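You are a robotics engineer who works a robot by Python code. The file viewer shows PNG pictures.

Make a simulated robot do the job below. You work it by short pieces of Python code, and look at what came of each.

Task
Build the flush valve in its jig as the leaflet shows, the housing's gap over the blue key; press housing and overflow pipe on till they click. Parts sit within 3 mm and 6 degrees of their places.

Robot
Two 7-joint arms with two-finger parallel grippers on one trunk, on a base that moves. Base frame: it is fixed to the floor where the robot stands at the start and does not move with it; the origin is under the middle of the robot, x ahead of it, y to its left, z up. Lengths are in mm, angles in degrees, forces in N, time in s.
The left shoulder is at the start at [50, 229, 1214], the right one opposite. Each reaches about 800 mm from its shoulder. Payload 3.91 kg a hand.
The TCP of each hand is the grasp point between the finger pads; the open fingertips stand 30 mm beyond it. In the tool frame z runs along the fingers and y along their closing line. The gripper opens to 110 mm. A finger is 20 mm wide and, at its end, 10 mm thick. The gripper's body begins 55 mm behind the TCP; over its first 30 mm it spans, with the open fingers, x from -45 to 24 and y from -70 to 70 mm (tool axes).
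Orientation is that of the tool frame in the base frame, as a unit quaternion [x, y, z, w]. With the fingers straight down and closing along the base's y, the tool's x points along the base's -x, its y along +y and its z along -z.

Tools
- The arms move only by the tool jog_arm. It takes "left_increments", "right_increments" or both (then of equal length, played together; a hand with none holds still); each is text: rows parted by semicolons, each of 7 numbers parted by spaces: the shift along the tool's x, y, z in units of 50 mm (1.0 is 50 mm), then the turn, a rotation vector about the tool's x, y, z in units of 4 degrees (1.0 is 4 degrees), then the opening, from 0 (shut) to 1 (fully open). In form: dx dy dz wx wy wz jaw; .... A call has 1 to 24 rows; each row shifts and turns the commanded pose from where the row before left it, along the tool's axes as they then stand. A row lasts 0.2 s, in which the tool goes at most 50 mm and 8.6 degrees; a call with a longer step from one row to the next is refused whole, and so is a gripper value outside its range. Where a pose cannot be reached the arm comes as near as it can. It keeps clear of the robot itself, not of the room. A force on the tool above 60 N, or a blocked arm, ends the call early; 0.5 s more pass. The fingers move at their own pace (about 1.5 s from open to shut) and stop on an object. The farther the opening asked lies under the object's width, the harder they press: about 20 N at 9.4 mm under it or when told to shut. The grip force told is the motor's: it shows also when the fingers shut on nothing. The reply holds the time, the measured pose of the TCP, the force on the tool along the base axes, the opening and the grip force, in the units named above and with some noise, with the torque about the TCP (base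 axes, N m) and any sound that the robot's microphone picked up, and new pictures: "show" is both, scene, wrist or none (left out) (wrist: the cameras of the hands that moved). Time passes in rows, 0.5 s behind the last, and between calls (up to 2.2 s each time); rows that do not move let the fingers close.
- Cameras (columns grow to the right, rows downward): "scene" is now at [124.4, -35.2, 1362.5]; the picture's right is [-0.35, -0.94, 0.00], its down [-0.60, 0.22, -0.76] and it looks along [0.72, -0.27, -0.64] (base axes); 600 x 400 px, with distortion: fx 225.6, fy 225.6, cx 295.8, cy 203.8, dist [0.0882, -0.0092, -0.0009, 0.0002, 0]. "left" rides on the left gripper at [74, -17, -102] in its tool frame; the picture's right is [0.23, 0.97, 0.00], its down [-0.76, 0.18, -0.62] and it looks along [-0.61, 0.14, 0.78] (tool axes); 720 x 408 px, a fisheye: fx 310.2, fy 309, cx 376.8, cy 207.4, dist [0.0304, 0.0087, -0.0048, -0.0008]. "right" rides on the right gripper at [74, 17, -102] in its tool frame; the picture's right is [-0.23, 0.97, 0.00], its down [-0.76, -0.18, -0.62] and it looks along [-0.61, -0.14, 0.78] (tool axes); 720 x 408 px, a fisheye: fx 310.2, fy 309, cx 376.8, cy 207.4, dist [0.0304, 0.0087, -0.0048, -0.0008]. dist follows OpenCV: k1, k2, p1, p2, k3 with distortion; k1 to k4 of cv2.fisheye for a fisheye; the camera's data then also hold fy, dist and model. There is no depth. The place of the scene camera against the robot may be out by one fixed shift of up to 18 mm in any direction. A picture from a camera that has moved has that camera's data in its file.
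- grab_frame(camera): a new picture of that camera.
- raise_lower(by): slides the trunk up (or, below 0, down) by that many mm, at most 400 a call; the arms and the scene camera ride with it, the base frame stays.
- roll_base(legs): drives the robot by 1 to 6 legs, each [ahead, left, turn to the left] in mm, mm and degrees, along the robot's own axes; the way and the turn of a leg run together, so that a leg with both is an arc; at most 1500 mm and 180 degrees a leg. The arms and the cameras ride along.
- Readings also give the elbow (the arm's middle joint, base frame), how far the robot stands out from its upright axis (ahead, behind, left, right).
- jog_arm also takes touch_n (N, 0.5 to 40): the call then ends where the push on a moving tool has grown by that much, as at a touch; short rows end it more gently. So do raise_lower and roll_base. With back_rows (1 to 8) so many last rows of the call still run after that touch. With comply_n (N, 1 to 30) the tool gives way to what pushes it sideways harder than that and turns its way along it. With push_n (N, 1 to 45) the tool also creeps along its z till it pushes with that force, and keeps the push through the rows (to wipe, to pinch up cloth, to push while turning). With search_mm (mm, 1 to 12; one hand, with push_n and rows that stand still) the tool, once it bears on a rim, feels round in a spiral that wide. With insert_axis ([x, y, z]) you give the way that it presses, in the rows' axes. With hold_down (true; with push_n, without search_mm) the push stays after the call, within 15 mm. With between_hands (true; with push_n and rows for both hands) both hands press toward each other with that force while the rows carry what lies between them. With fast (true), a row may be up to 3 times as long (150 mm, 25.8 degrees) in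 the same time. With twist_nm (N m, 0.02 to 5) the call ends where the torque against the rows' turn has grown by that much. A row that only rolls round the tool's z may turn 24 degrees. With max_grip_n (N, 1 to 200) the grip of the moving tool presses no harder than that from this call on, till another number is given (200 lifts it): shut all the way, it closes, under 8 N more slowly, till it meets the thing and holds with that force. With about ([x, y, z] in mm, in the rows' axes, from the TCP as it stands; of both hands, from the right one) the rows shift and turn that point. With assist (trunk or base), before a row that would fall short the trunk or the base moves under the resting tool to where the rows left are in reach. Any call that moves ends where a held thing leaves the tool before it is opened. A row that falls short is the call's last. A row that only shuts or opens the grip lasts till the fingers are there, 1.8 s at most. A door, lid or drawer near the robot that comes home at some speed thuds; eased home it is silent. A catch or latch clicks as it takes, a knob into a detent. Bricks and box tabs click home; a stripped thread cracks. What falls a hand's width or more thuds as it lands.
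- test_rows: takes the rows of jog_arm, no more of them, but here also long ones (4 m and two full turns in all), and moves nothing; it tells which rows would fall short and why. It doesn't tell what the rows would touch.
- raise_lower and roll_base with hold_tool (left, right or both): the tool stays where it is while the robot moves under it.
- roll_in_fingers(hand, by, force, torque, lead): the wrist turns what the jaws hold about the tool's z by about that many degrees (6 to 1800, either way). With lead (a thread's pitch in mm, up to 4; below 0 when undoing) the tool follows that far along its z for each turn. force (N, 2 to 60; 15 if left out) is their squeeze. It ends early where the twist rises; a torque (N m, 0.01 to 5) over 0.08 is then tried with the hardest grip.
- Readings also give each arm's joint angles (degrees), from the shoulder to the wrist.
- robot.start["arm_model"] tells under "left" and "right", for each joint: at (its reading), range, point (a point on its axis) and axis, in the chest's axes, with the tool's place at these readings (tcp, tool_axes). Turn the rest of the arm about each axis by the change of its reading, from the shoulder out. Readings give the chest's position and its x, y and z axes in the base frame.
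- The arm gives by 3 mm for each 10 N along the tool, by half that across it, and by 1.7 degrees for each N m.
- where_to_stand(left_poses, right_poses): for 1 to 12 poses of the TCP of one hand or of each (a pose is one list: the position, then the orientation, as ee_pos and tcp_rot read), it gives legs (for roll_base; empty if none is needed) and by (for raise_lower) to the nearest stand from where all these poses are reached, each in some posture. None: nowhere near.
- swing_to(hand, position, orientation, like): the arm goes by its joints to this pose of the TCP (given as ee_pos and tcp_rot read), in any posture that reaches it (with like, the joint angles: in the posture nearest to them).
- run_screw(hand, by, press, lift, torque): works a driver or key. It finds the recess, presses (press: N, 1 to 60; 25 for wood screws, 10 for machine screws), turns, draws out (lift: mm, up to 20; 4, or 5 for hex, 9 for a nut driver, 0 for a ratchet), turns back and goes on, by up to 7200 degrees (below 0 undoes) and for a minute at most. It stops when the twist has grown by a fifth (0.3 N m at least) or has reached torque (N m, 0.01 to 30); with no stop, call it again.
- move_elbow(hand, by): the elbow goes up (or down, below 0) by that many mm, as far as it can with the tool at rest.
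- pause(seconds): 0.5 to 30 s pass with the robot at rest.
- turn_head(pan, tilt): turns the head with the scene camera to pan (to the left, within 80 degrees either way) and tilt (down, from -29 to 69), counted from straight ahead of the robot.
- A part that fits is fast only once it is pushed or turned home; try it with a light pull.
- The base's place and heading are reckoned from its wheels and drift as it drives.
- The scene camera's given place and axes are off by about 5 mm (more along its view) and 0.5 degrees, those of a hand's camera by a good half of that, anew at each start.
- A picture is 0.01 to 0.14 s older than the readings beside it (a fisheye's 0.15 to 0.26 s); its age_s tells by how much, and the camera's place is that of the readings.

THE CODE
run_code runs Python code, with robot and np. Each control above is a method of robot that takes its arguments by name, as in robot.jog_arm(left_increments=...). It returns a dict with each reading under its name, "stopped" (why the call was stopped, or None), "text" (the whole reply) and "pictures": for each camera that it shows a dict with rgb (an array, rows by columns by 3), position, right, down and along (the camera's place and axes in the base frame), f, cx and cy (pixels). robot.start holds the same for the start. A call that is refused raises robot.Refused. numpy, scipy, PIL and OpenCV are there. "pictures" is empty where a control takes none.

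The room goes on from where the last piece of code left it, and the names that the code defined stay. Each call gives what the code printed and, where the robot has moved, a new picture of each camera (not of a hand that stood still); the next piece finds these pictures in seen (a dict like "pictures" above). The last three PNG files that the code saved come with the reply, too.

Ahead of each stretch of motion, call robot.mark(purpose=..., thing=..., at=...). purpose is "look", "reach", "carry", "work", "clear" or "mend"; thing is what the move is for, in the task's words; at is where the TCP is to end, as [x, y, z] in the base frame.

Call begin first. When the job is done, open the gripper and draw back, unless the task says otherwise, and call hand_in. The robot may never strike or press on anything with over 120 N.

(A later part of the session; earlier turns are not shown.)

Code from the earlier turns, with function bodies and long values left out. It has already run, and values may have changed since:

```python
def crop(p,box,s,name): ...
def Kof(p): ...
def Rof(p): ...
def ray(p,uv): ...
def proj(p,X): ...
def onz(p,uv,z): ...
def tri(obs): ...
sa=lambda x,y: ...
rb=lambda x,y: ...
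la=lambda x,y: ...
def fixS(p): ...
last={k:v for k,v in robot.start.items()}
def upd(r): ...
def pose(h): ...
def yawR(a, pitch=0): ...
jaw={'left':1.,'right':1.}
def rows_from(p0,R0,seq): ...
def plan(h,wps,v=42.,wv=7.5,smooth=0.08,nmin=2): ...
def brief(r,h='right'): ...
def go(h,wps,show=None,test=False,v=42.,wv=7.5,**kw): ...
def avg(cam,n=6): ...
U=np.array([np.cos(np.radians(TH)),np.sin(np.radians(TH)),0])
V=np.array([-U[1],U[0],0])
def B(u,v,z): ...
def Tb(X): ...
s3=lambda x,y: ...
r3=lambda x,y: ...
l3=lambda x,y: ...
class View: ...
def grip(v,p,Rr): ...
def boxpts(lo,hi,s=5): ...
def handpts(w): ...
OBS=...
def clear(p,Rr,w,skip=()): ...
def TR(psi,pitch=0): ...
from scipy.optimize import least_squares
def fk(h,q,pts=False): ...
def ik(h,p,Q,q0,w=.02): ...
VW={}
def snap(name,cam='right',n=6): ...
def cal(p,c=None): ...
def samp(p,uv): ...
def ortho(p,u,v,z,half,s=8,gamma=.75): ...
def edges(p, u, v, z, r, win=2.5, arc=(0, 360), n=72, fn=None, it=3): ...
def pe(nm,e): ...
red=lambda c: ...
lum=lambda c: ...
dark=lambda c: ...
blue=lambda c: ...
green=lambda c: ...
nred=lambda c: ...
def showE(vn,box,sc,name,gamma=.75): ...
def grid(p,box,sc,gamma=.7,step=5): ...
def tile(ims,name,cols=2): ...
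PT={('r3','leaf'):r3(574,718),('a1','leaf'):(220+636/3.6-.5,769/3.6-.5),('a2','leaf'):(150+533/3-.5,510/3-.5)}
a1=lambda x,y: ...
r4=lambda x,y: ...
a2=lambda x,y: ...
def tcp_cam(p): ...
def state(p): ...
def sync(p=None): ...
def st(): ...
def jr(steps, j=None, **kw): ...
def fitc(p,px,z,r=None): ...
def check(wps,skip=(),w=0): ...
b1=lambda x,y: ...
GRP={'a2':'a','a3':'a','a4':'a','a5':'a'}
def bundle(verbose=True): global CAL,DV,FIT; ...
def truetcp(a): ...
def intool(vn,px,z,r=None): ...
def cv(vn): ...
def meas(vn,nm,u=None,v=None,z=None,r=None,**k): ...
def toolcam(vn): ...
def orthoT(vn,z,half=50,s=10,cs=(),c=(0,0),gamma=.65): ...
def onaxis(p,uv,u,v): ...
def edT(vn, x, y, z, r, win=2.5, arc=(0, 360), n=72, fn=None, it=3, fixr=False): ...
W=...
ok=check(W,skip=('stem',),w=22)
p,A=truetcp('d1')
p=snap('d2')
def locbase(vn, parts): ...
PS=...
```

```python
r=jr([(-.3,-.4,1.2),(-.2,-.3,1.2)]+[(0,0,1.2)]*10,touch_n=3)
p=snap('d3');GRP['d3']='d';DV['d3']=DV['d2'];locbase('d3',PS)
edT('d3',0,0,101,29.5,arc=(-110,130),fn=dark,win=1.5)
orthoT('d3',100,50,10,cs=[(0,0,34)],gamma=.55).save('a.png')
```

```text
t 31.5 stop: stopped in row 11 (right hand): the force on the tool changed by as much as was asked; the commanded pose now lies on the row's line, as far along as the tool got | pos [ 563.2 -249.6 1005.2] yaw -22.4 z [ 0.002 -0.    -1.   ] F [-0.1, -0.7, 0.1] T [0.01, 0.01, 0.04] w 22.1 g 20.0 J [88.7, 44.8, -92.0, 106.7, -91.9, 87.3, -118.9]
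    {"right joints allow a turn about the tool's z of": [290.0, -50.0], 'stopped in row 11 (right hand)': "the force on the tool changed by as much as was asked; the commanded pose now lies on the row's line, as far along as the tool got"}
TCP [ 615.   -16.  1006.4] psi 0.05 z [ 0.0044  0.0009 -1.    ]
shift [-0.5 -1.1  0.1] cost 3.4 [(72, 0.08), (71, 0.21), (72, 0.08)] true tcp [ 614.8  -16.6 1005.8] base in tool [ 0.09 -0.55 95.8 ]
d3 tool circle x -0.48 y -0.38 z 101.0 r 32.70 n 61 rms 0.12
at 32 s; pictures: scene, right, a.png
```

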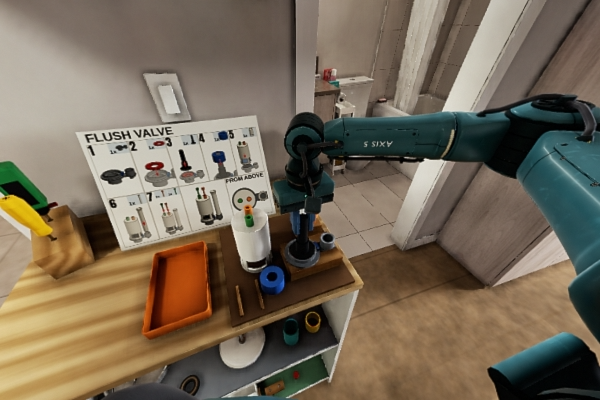

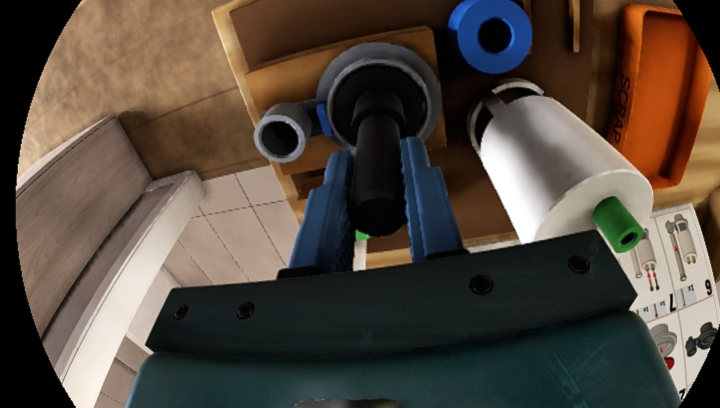

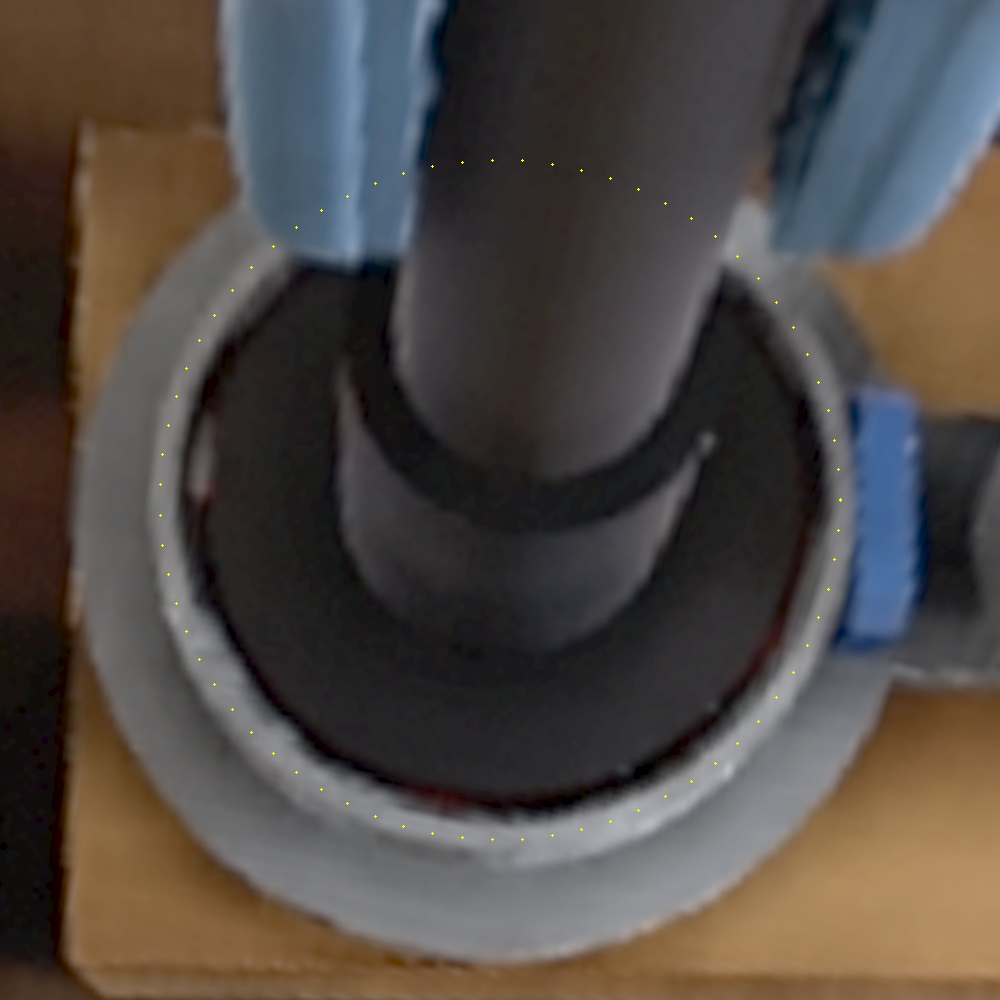

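```python
GRP.update({'c1':'c','c2':'c','c3':'c'})
print(Tb(tri([(cv('c1'),(110,58)),(cv('d1'),(611,211)),(cv('d3'),(630,238))])[0]),Tb(tri([(cv('c1'),(160,122)),(cv('c2'),(61,215))])[0]))
tile([ortho(cv('c1'),660,90,1005,50,6),ortho(cv('d1'),660,90,1005,50,6),ortho(cv('c1'),660,90,1025,50,6),ortho(cv('d1'),660,90,1025,50,6)],'a.png')
tile([ortho(cv('c1'),660,90,866,55,5.5),ortho(cv('d1'),660,90,866,55,5.5),ortho(cv('a4'),660,90,866,55,5.5),ortho(cv('b1'),660,90,866,55,5.5)],'b.png')
```

```text
[ 646.3   93.4 1024.6] [ 678.1   88.3 1025.2]
at 32 s; pictures: a.png, b.png
```

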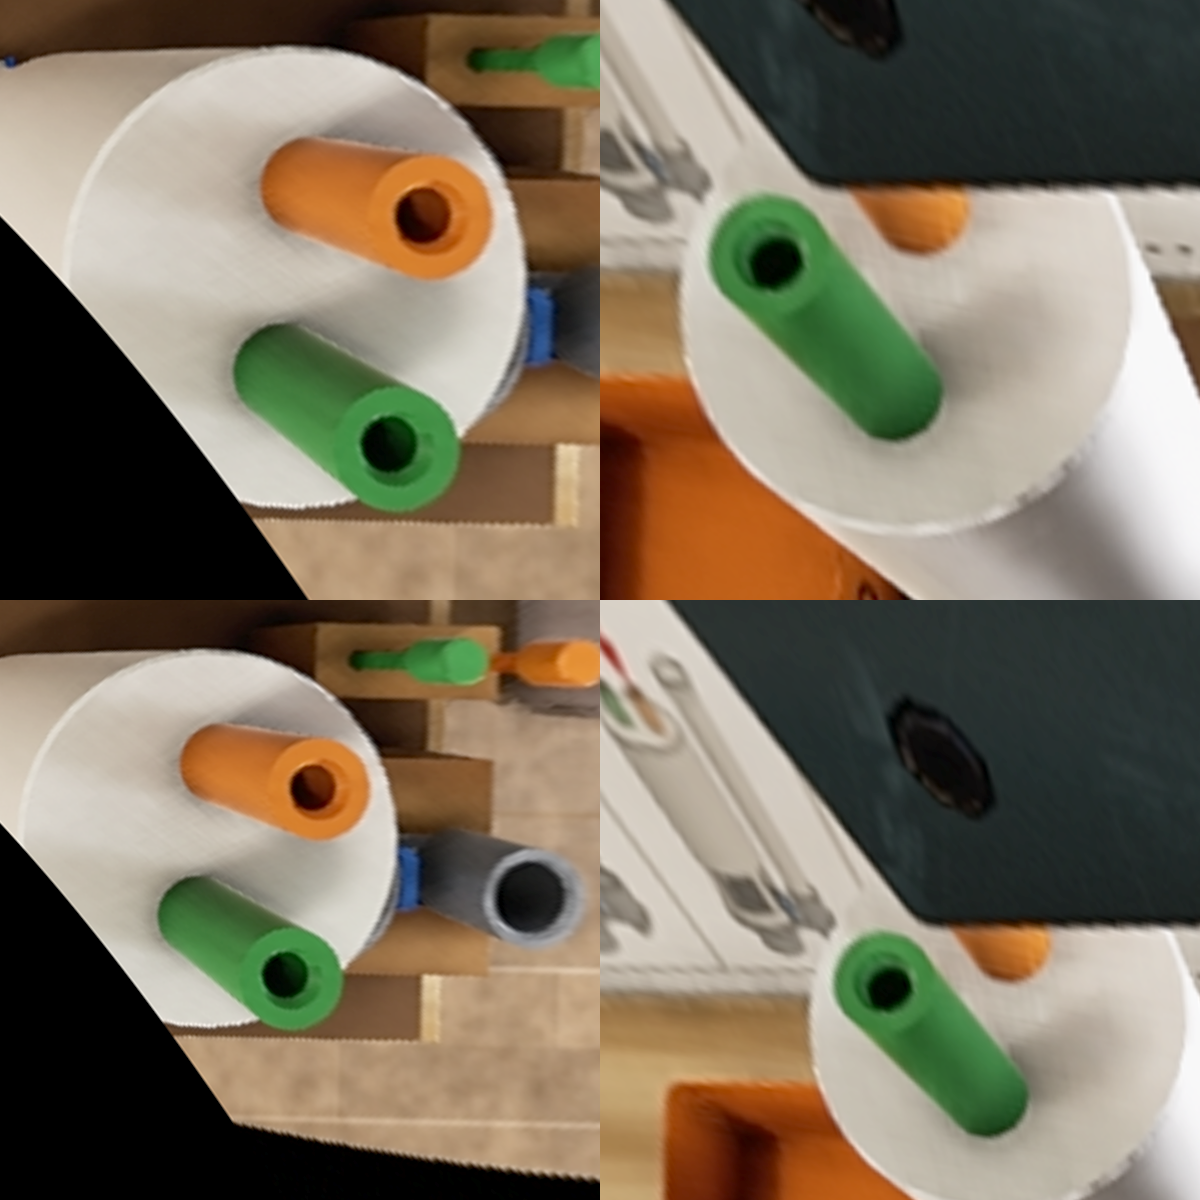

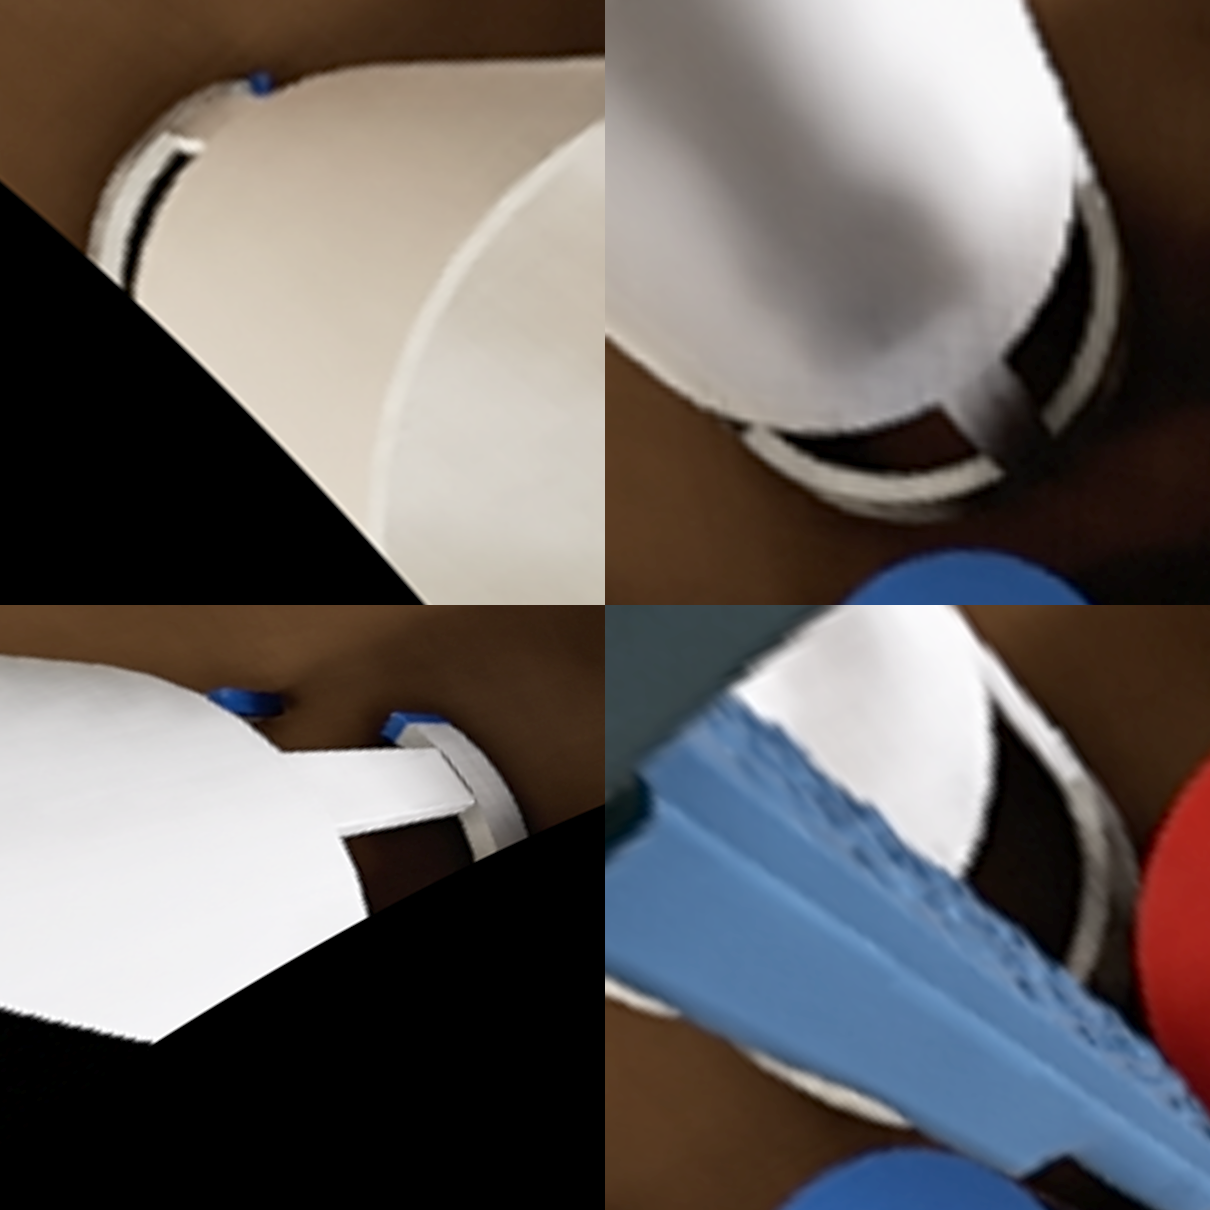

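```python
d1=lambda x,y:(250+x/4.5-.5,y/4.5-.5);b2=lambda x,y:(200+x/3.4-.5,30+y/3.4-.5)
X,e=tri([(cv('d1'),d1(822,133)),(cv('b2'),b2(1002,295)),(cv('a1'),a1(783,143))]);print('block FL top',Tb(X),e)
X,e=tri([(cv('d1'),d1(879,619)),(cv('b2'),b2(703,672)),(cv('a1'),a1(764,582))]);print('block BL top',Tb(X),e)
X,e=tri([(cv('d1'),(566,48)),(cv('b2'),(572,211)),(cv('a1'),(541.5,61.5))]);print('rail1 end',Tb(X),e)
tile([ortho(cv(k),590,70,891,75,4) for k in ('a1','d1','b1','b2')],'a.png')
```

```text
block FL top [571.4  28.9 889.6] [0.2, 0.1, 0.2]
block BL top [660.9  27.2 889.3] [0.5, 0.3, 0.2]
rail1 end [600.8 149.3 869. ] [0.4, 0.9, 0.7]
at 32 s; pictures: a.png
```

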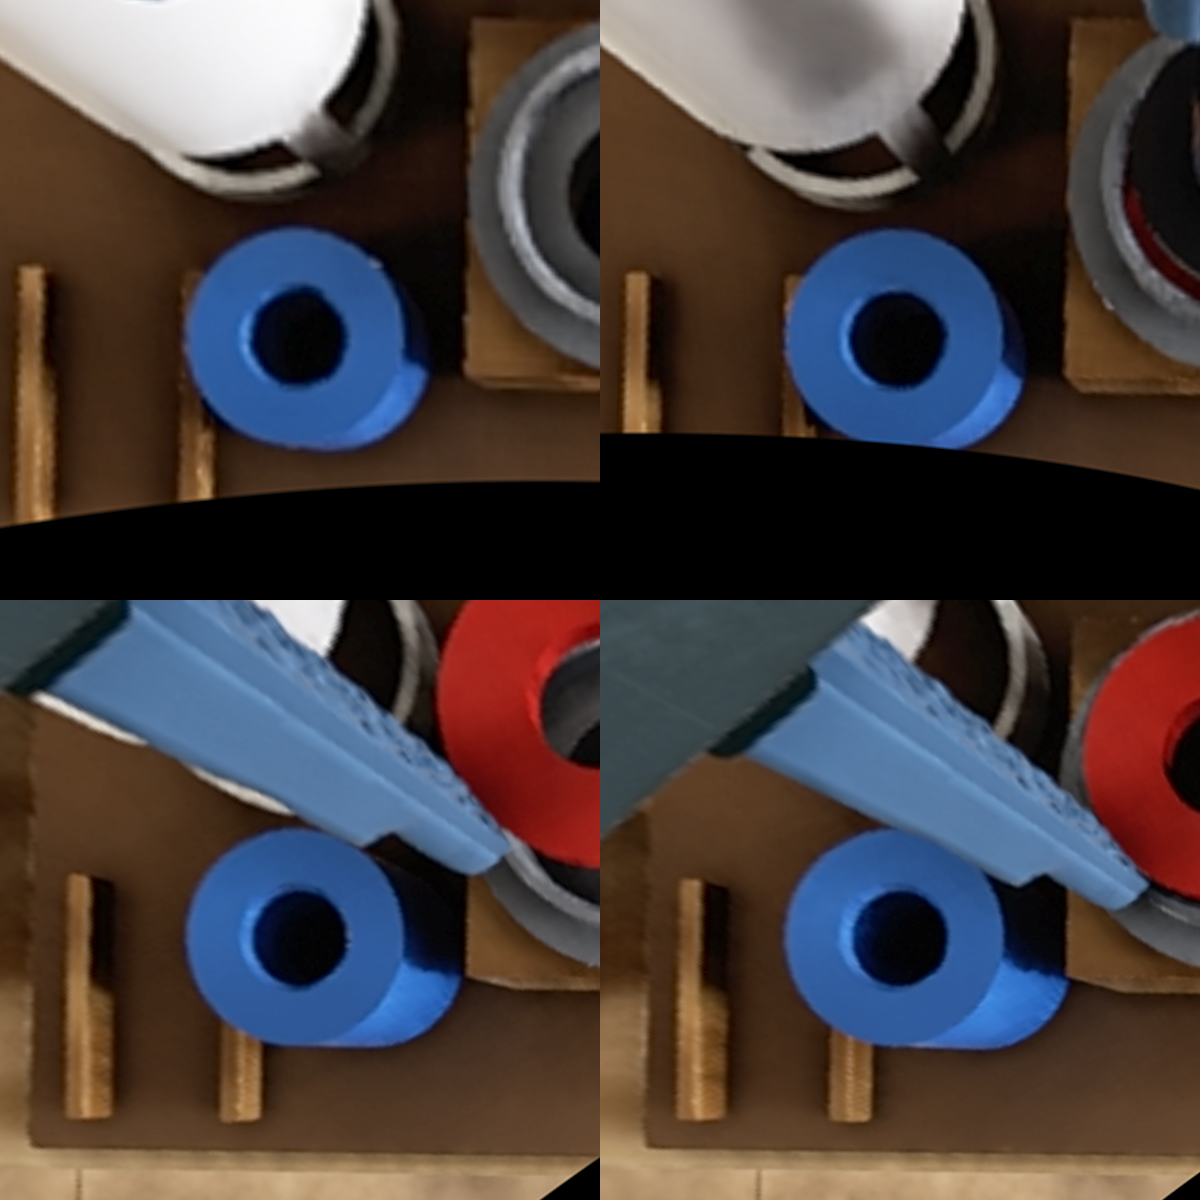

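```python
OBS.update({'stem':(615,-17,12,1017),'housing':(662,90.5,38.5,1005),'tubes':(662,90.5,24,1026),'float':(580.5,71,27,892)})
W=[(B(560,-15,1015),TR(0,3),.56),(B(548,55,985),TR(-1,10),.56),(B(570,72,937),TR(-1,12),.56)]
jaw['right']=.4
ok=check(W)
print(clear(B(575.7,72,906.5),TR(-1,12),62))
jaw['right']=0
if ok>5:
    robot.mark(purpose='clear',thing='stem',at=B(560,-15,1015).round().tolist())
    r=jr([(0,0,0)],j=.4)
    robot.mark(purpose='reach',thing='float',at=B(575.7,72,906.5).round().tolist())
    r=go('right',W,v=32);st()
    p=snap('e1');GRP['e1']='e';DV['e1']=DV['d2']
    View(p,(150,0,560,280),3.2,.7).save('a.png')
    ortho(cv('e1'),580,70,891,60,8).save('b.png')
```

```text
{'pipe': 90, 'housing': 21, 'tubes': 35, 'stem': 11, 'grod': 87, 'orod': 93, 'sock': 56, 'float': 15, 'leaf': 234} 6 every row is in reach
{'pipe': 153, 'housing': 15, 'tubes': 29, 'stem': 8, 'grod': 106, 'orod': 127, 'sock': 82, 'float': 3, 'leaf': 229}
t 32.3 stop: None | pos [ 563.2 -249.6 1005.2] yaw -22.4 z [ 0.002 -0.    -1.   ] F [-0.3, -0.4, 0.9] T [-0.01, 0.0, -0.01] w 43.9 g 0.0 J [88.7, 44.8, -92.0, 106.7, -91.9, 87.3, -118.9]
    {'left_mean force': [0.04, 0.01, 0.07], 'right_mean force': [0.26, -0.2, -0.22], "right joints allow a turn about the tool's z of": [290.0, -50.0]}
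TCP [ 615.   -16.  1006.4] psi 0.06 z [ 0.0044  0.0008 -1.    ]
t 34.1 stop: None | pos [ 553.9 -150.5  935.6] yaw -23.3 z [ 0.187 -0.077 -0.979] F [-0.6, 0.2, 0.5] T [0.01, 0.0, 0.02] w 61.0 g 0.0 J [80.6, 33.5, -98.2, 117.5, -115.0, 81.1, -92.6]
    {"right joints allow a turn about the tool's z of": [290.0, -90.0]}
TCP [569.8  74.1 936.6] psi -0.97 z [ 0.2017 -0.0004 -0.9795]
at 34 s; pictures: scene, right, a.png, b.png
```

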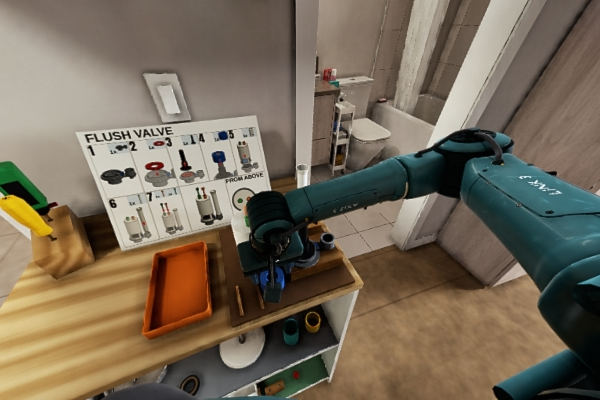

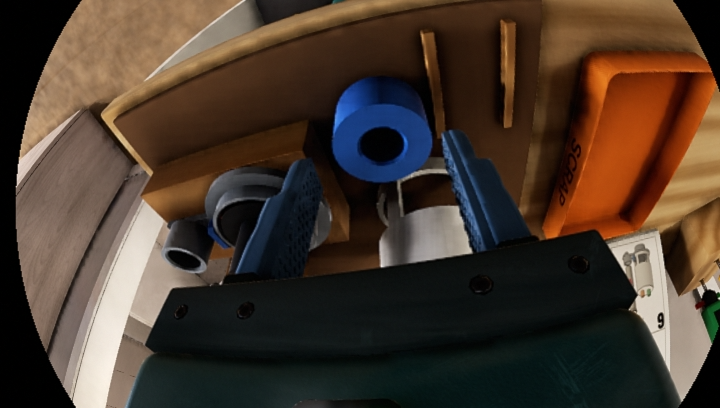

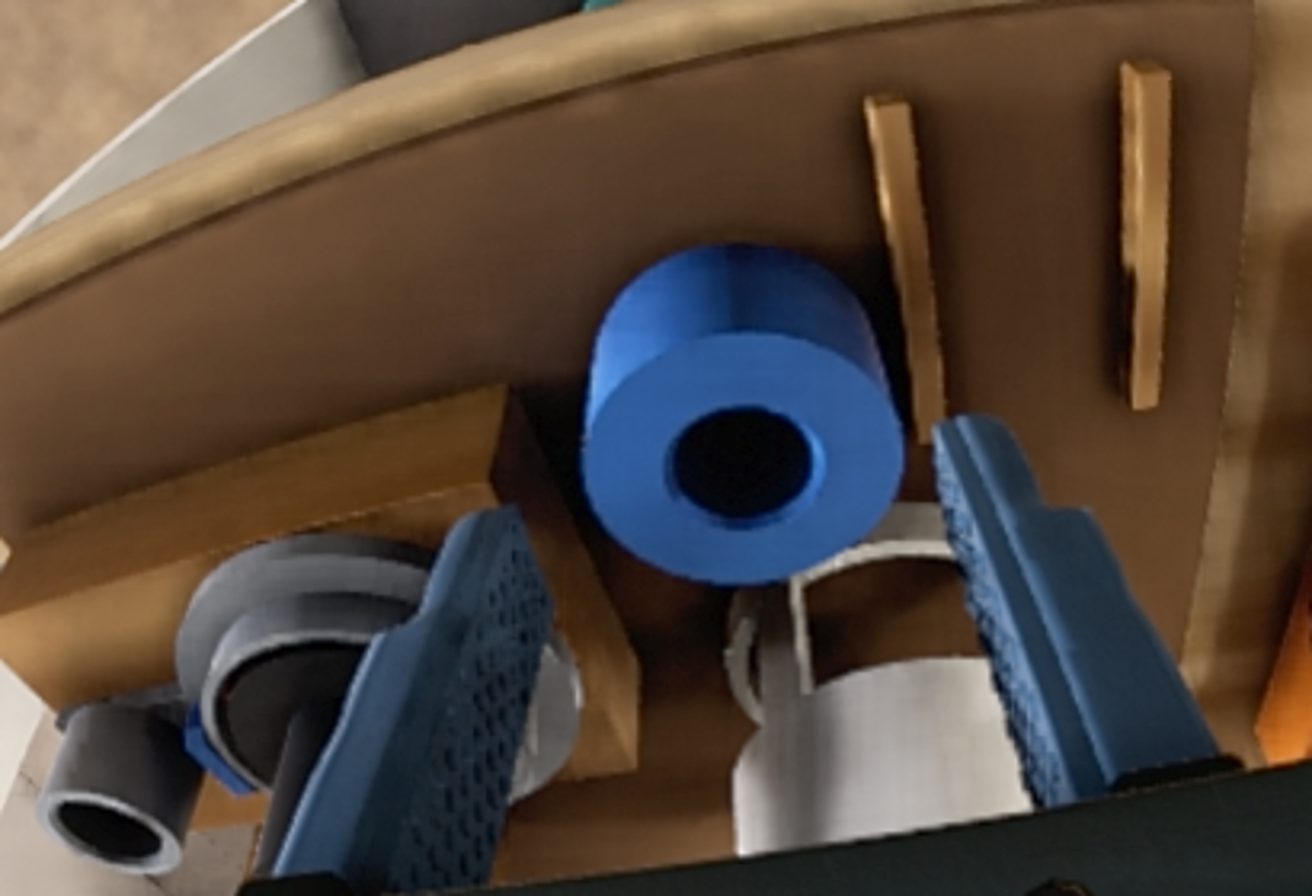

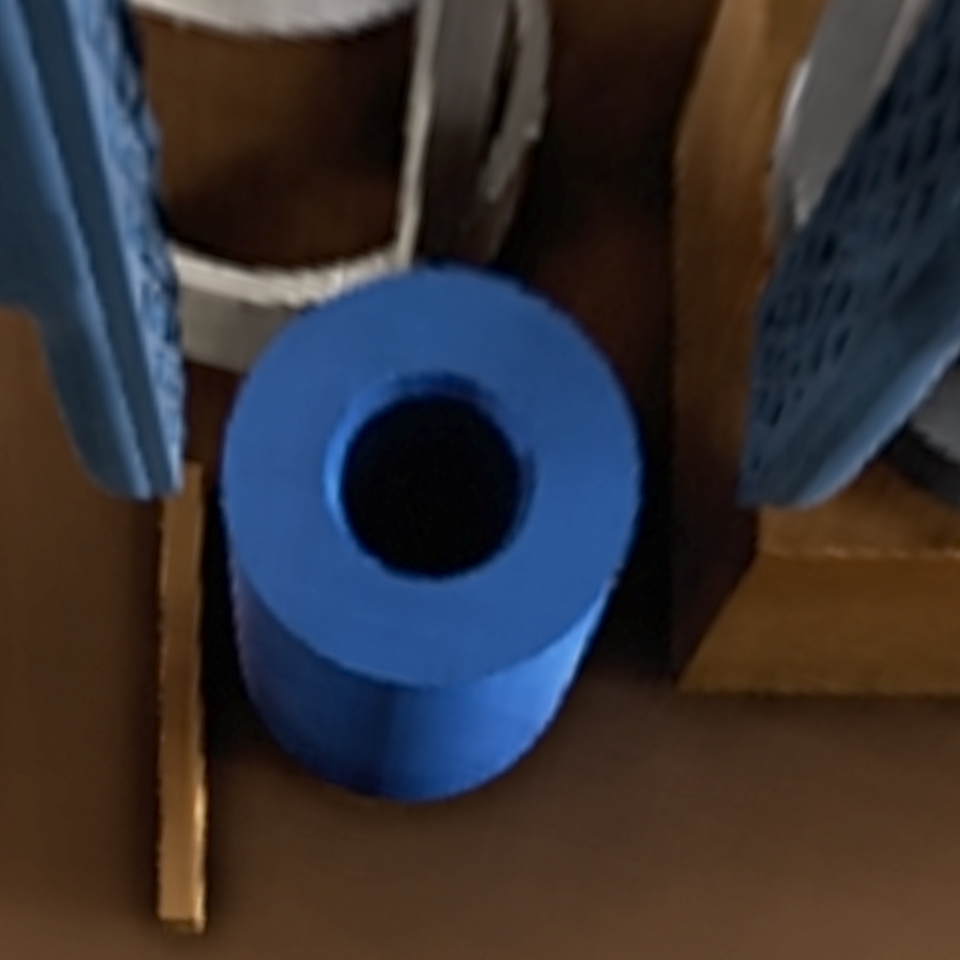

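```python
e1=lambda x,y:(150+x/3.2-.5,y/3.2-.5)
meas('e1','float_o',580.5,76,891,26.3,fn=blue,win=2,arc=(-95,100))
PT.update({('d1','bFL'):d1(822,133),('b2','bFL'):b2(1002,295),('a1','bFL'):a1(783,143),('e1','bFL'):e1(491,484),('d1','bBL'):d1(879,619),('b2','bBL'):b2(703,672),('a1','bBL'):a1(764,582),('e1','bBL'):e1(637,770)})
bundle()
p,A=truetcp('e1');f=FIT['float_o']
print('float grasp pt in tool',A.inv().apply(B(f[0],f[1],f[2]-7)-p).round(2),'block corner',A.inv().apply(B(571.4,28.9,889.6)-p).round(2))
```

```text
e1 float_o u 580.22 v 76.10 r 26.16 z 891.0 n 72 rms 0.12
cost 80.9 CAL [-0.24 -0.73  4.18  0.16 -0.1  -0.69  9.61 29.55  0.3 ] [0.52 0.57 0.87 0.18 0.18 0.11 0.13 0.49 0.26] cam in tool [ 71.77  16.31 -98.28]
flange [616.47 -16.65 891.13  44.72] [1.24 0.98 1.92 0.29]
float_i [581.56  72.27 887.04  12.18] [1.19 1.18 2.03 0.12]
float_o [581.51  72.35 888.75  27.23] [1.2  1.18 2.06 0.26]
hole [616.25 -16.55 895.18  19.83] [1.24 0.98 1.9  0.17]
rim_i [616.33 -16.66 903.28  31.1 ] [1.24 0.98 1.88 0.23]
seal_i [764.19   8.04 864.14  12.89] [1.64 1.19 1.88 0.09]
seal_o [764.18   8.1  864.06  29.95] [1.63 1.2  1.83 0.13]
sock_i [614.86 -84.65 918.2   13.13] [1.23 1.04 1.81 0.11]
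sock_o [614.9  -84.56 919.64  18.09] [1.23 1.04 1.81 0.15]
bBL [661.9  27.9 888.1]
bFL [572.3  29.7 888.1]
blk [714.8 -31.4 892.2]
blk2 [ 685.1 -104.5  889.3]
leaf [819.9  -9.7 850.2]
matBR [ 797.3 -118.8  855.2]
a1 true tcp [ 617.2  -24.4 1089.2] minus told [ 0.6  1.  -1.8] z [-0.0054 -0.001 ] told [ 0.0009 -0.0006]
a2 true tcp [767.   16.3 947.3] minus told [-0.7  0.3 -1.3] z [-0.0053 -0.0038] told [-0.0021 -0.003 ]
a3 true tcp [764.1  11.4 902.1] minus told [ 0.1  1.1 -1.8] z [-0.0017  0.0035] told [0.0013 0.0037]
a4 true tcp [763.9  10.5 889.5] minus told [-0.3 -0.1 -2.4] z [-0.0027  0.004 ] told [0.0006 0.0052]
b1 true tcp [617.6 -16.5 962.6] minus told [2.5 0.3 2.3] z [ 0.0045 -0.0041] told [ 0.0026 -0.0054]
b2 true tcp [615.3 -16.6 939.3] minus told [ 0.9 -0.4  0.8] z [ 0.0007 -0.0019] told [-0.0003 -0.0011]
b3 true tcp [616.2 -15.9 939.9] minus told [ 1.6 -0.   1.5] z [ 0.0023 -0.0011] told [ 0.0008 -0.0014]
d1 true tcp [ 613.3  -18.4 1026.3] minus told [0.3 1.  0.7] z [ 0.0029 -0.0012] told [0.0031 0.0005]
e1 true tcp [567.6  71.4 938.8] minus told [-2.2 -2.7  2.2] z [ 0.2008 -0.0011] told [ 0.2017 -0.0004]
r3 true tcp [ 475.2 -118.7 1169.6] minus told [-0.9 -0.5 -1.2] z [ 0.0029 -0.0015] told [0.0003 0.0008]
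float grasp pt in tool [-2.12  1.03 58.65] block corner [  5.26 -42.6   48.98]
at 34 s; pictures: none, as the robot has not moved
```

```python
r=jr([(-1,1,4),(-1,.8,4),(0,0,5),(0,0,5),(0,0,5),(0,0,5),(0,0,4),(0,0,3)],touch_n=4)
p=snap('e2');GRP['e2']='e';DV['e2']=DV['e1']
p,A=locbase('e2',[('float_o',dict(fn=blue,win=3,arc=(-50,60)))])
print('float grasp pt in tool',A.inv().apply(B(f[0],f[1],f[2]-7)-p).round(2))
View(VW['e2'],(200,40,540,280),3.6,.65).save('a.png')
```

```text
t 36.0 stop: None | pos [ 561.5 -153.4  903.5] yaw -23.3 z [ 0.187 -0.077 -0.979] F [-0.1, -0.1, -0.2] T [-0.01, -0.01, 0.02] w 61.0 g 0.1 J [77.4, 32.5, -100.3, 113.5, -118.7, 77.8, -93.8]
    {"right joints allow a turn about the tool's z of": [310.0, -90.0]}
TCP [578.6  72.6 905. ] psi -0.98 z [ 0.2016 -0.0004 -0.9795]
shift [-1.2  4.5 -0.2] cost 0.7 [(72, 0.1)] true tcp [575.2  74.5 907. ] base in tool [-41.66 -90.83   5.13]
float grasp pt in tool [-1.13 -2.08 25.97]
at 36 s; pictures: scene, right, a.png
```

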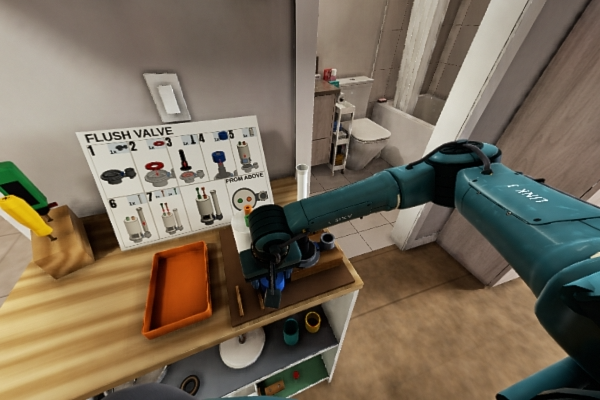

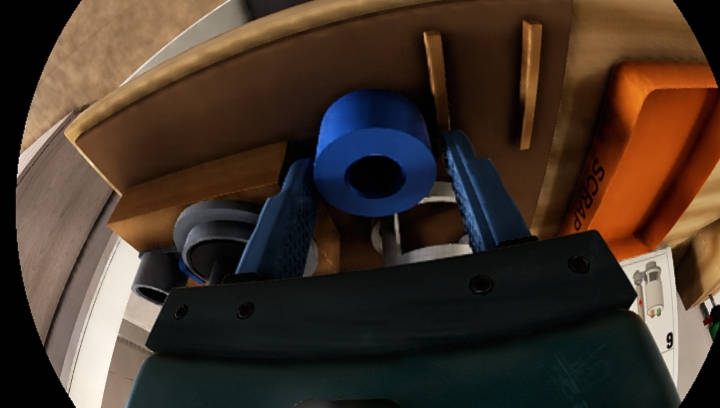

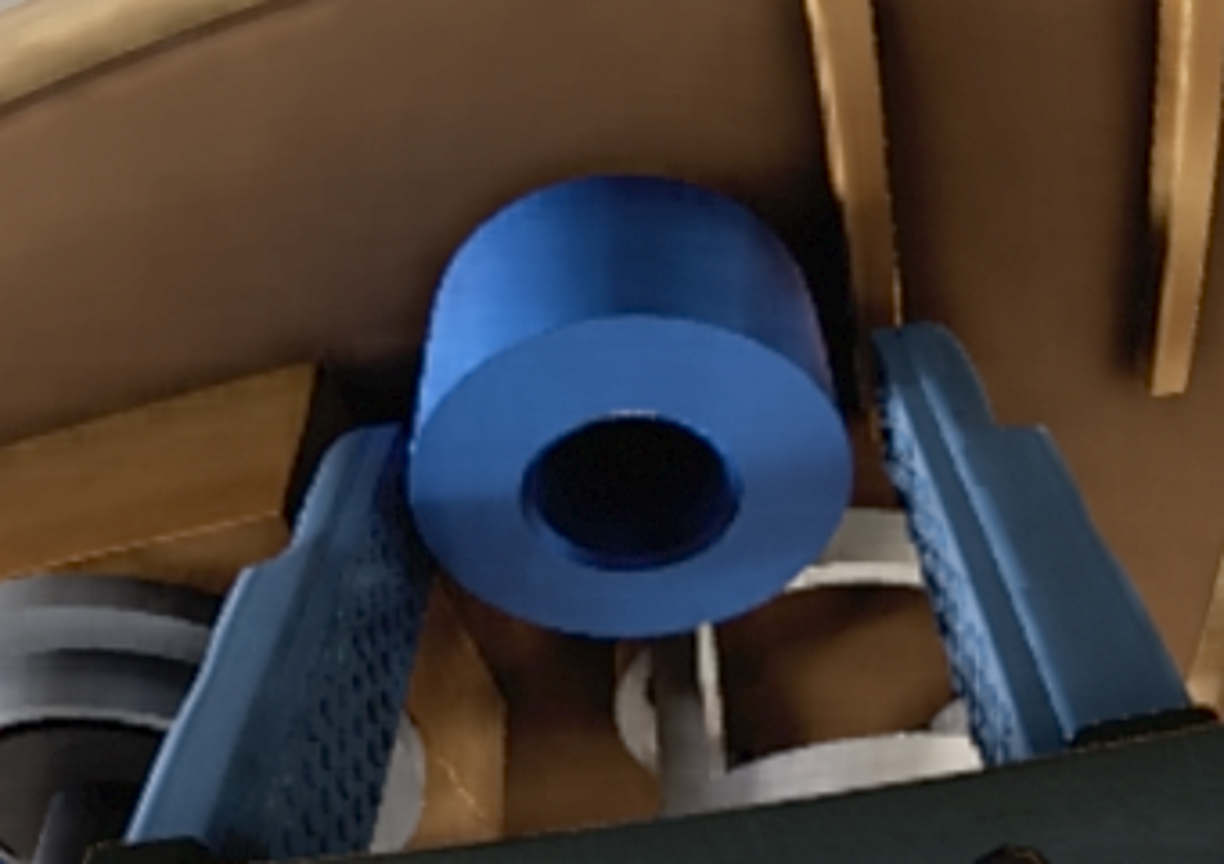

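```python
r=jr([(0,-.5,3,0,0,0,.56),(0,0,0,0,0,0,0)],max_grip_n=20)
snap('e3');GRP['e3']='e';DV['e3']=DV['e2']
W=[(B(572,73,960),TR(-1,12)),(B(565,60,1045),TR(-1,12)),(B(580,15,1092),TR(-1,12)),(B(610,-17,1084),TR(-1,12))]
ok=check(W,skip=('float',),w=54)
if ok>5 and 50<last['right_gripper_width']<57:
    robot.mark(purpose='carry',thing='float',at=B(610,-17,990).round().tolist())
    r=go('right',W,v=32);st()
    p=snap('f1');GRP['f1']='f';DV['f1']=DV['d1']
    View(p,(230,20,540,260),4,.55).save('a.png')
    View(avg('scene'),(220,120,370,300),6,.75).save('b.png')
    View(avg('left'),(30,90,230,300),5,.75).save('c.png')
```

```text
t 37.1 stop: None | pos [ 563.  -153.6  901.8] yaw -23.4 z [ 0.187 -0.079 -0.979] F [1.1, -0.2, 2.8] T [-0.03, 0.0, -0.02] w 53.0 g 19.7 J [77.1, 32.3, -100.5, 113.0, -119.0, 77.5, -94.0]
    {"right joints allow a turn about the tool's z of": [310.0, -90.0]}
TCP [579.3  72.  901.3] psi -0.93 z [ 0.2012 -0.0051 -0.9795]
{'pipe': 119, 'housing': 12, 'tubes': 26, 'stem': 7, 'grod': 103, 'orod': 125, 'sock': 82, 'leaf': 227} 8 every row is in reach
t 39.6 stop: None | pos [ 557.7 -247.6 1081.9] yaw -23.6 z [ 0.194 -0.081 -0.978] F [0.3, 0.2, 0.0] T [0.02, 0.01, -0.01] w 53.0 g 19.5 J [95.0, 48.7, -86.0, 116.6, -94.8, 90.9, -111.9]
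    {"right joints allow a turn about the tool's z of": [280.0, -60.0]}
TCP [ 610.   -17.  1083.1] psi -1.25 z [ 0.2112 -0.0011 -0.9774]
at 40 s; pictures: scene, right, a.png, b.png, c.png
```

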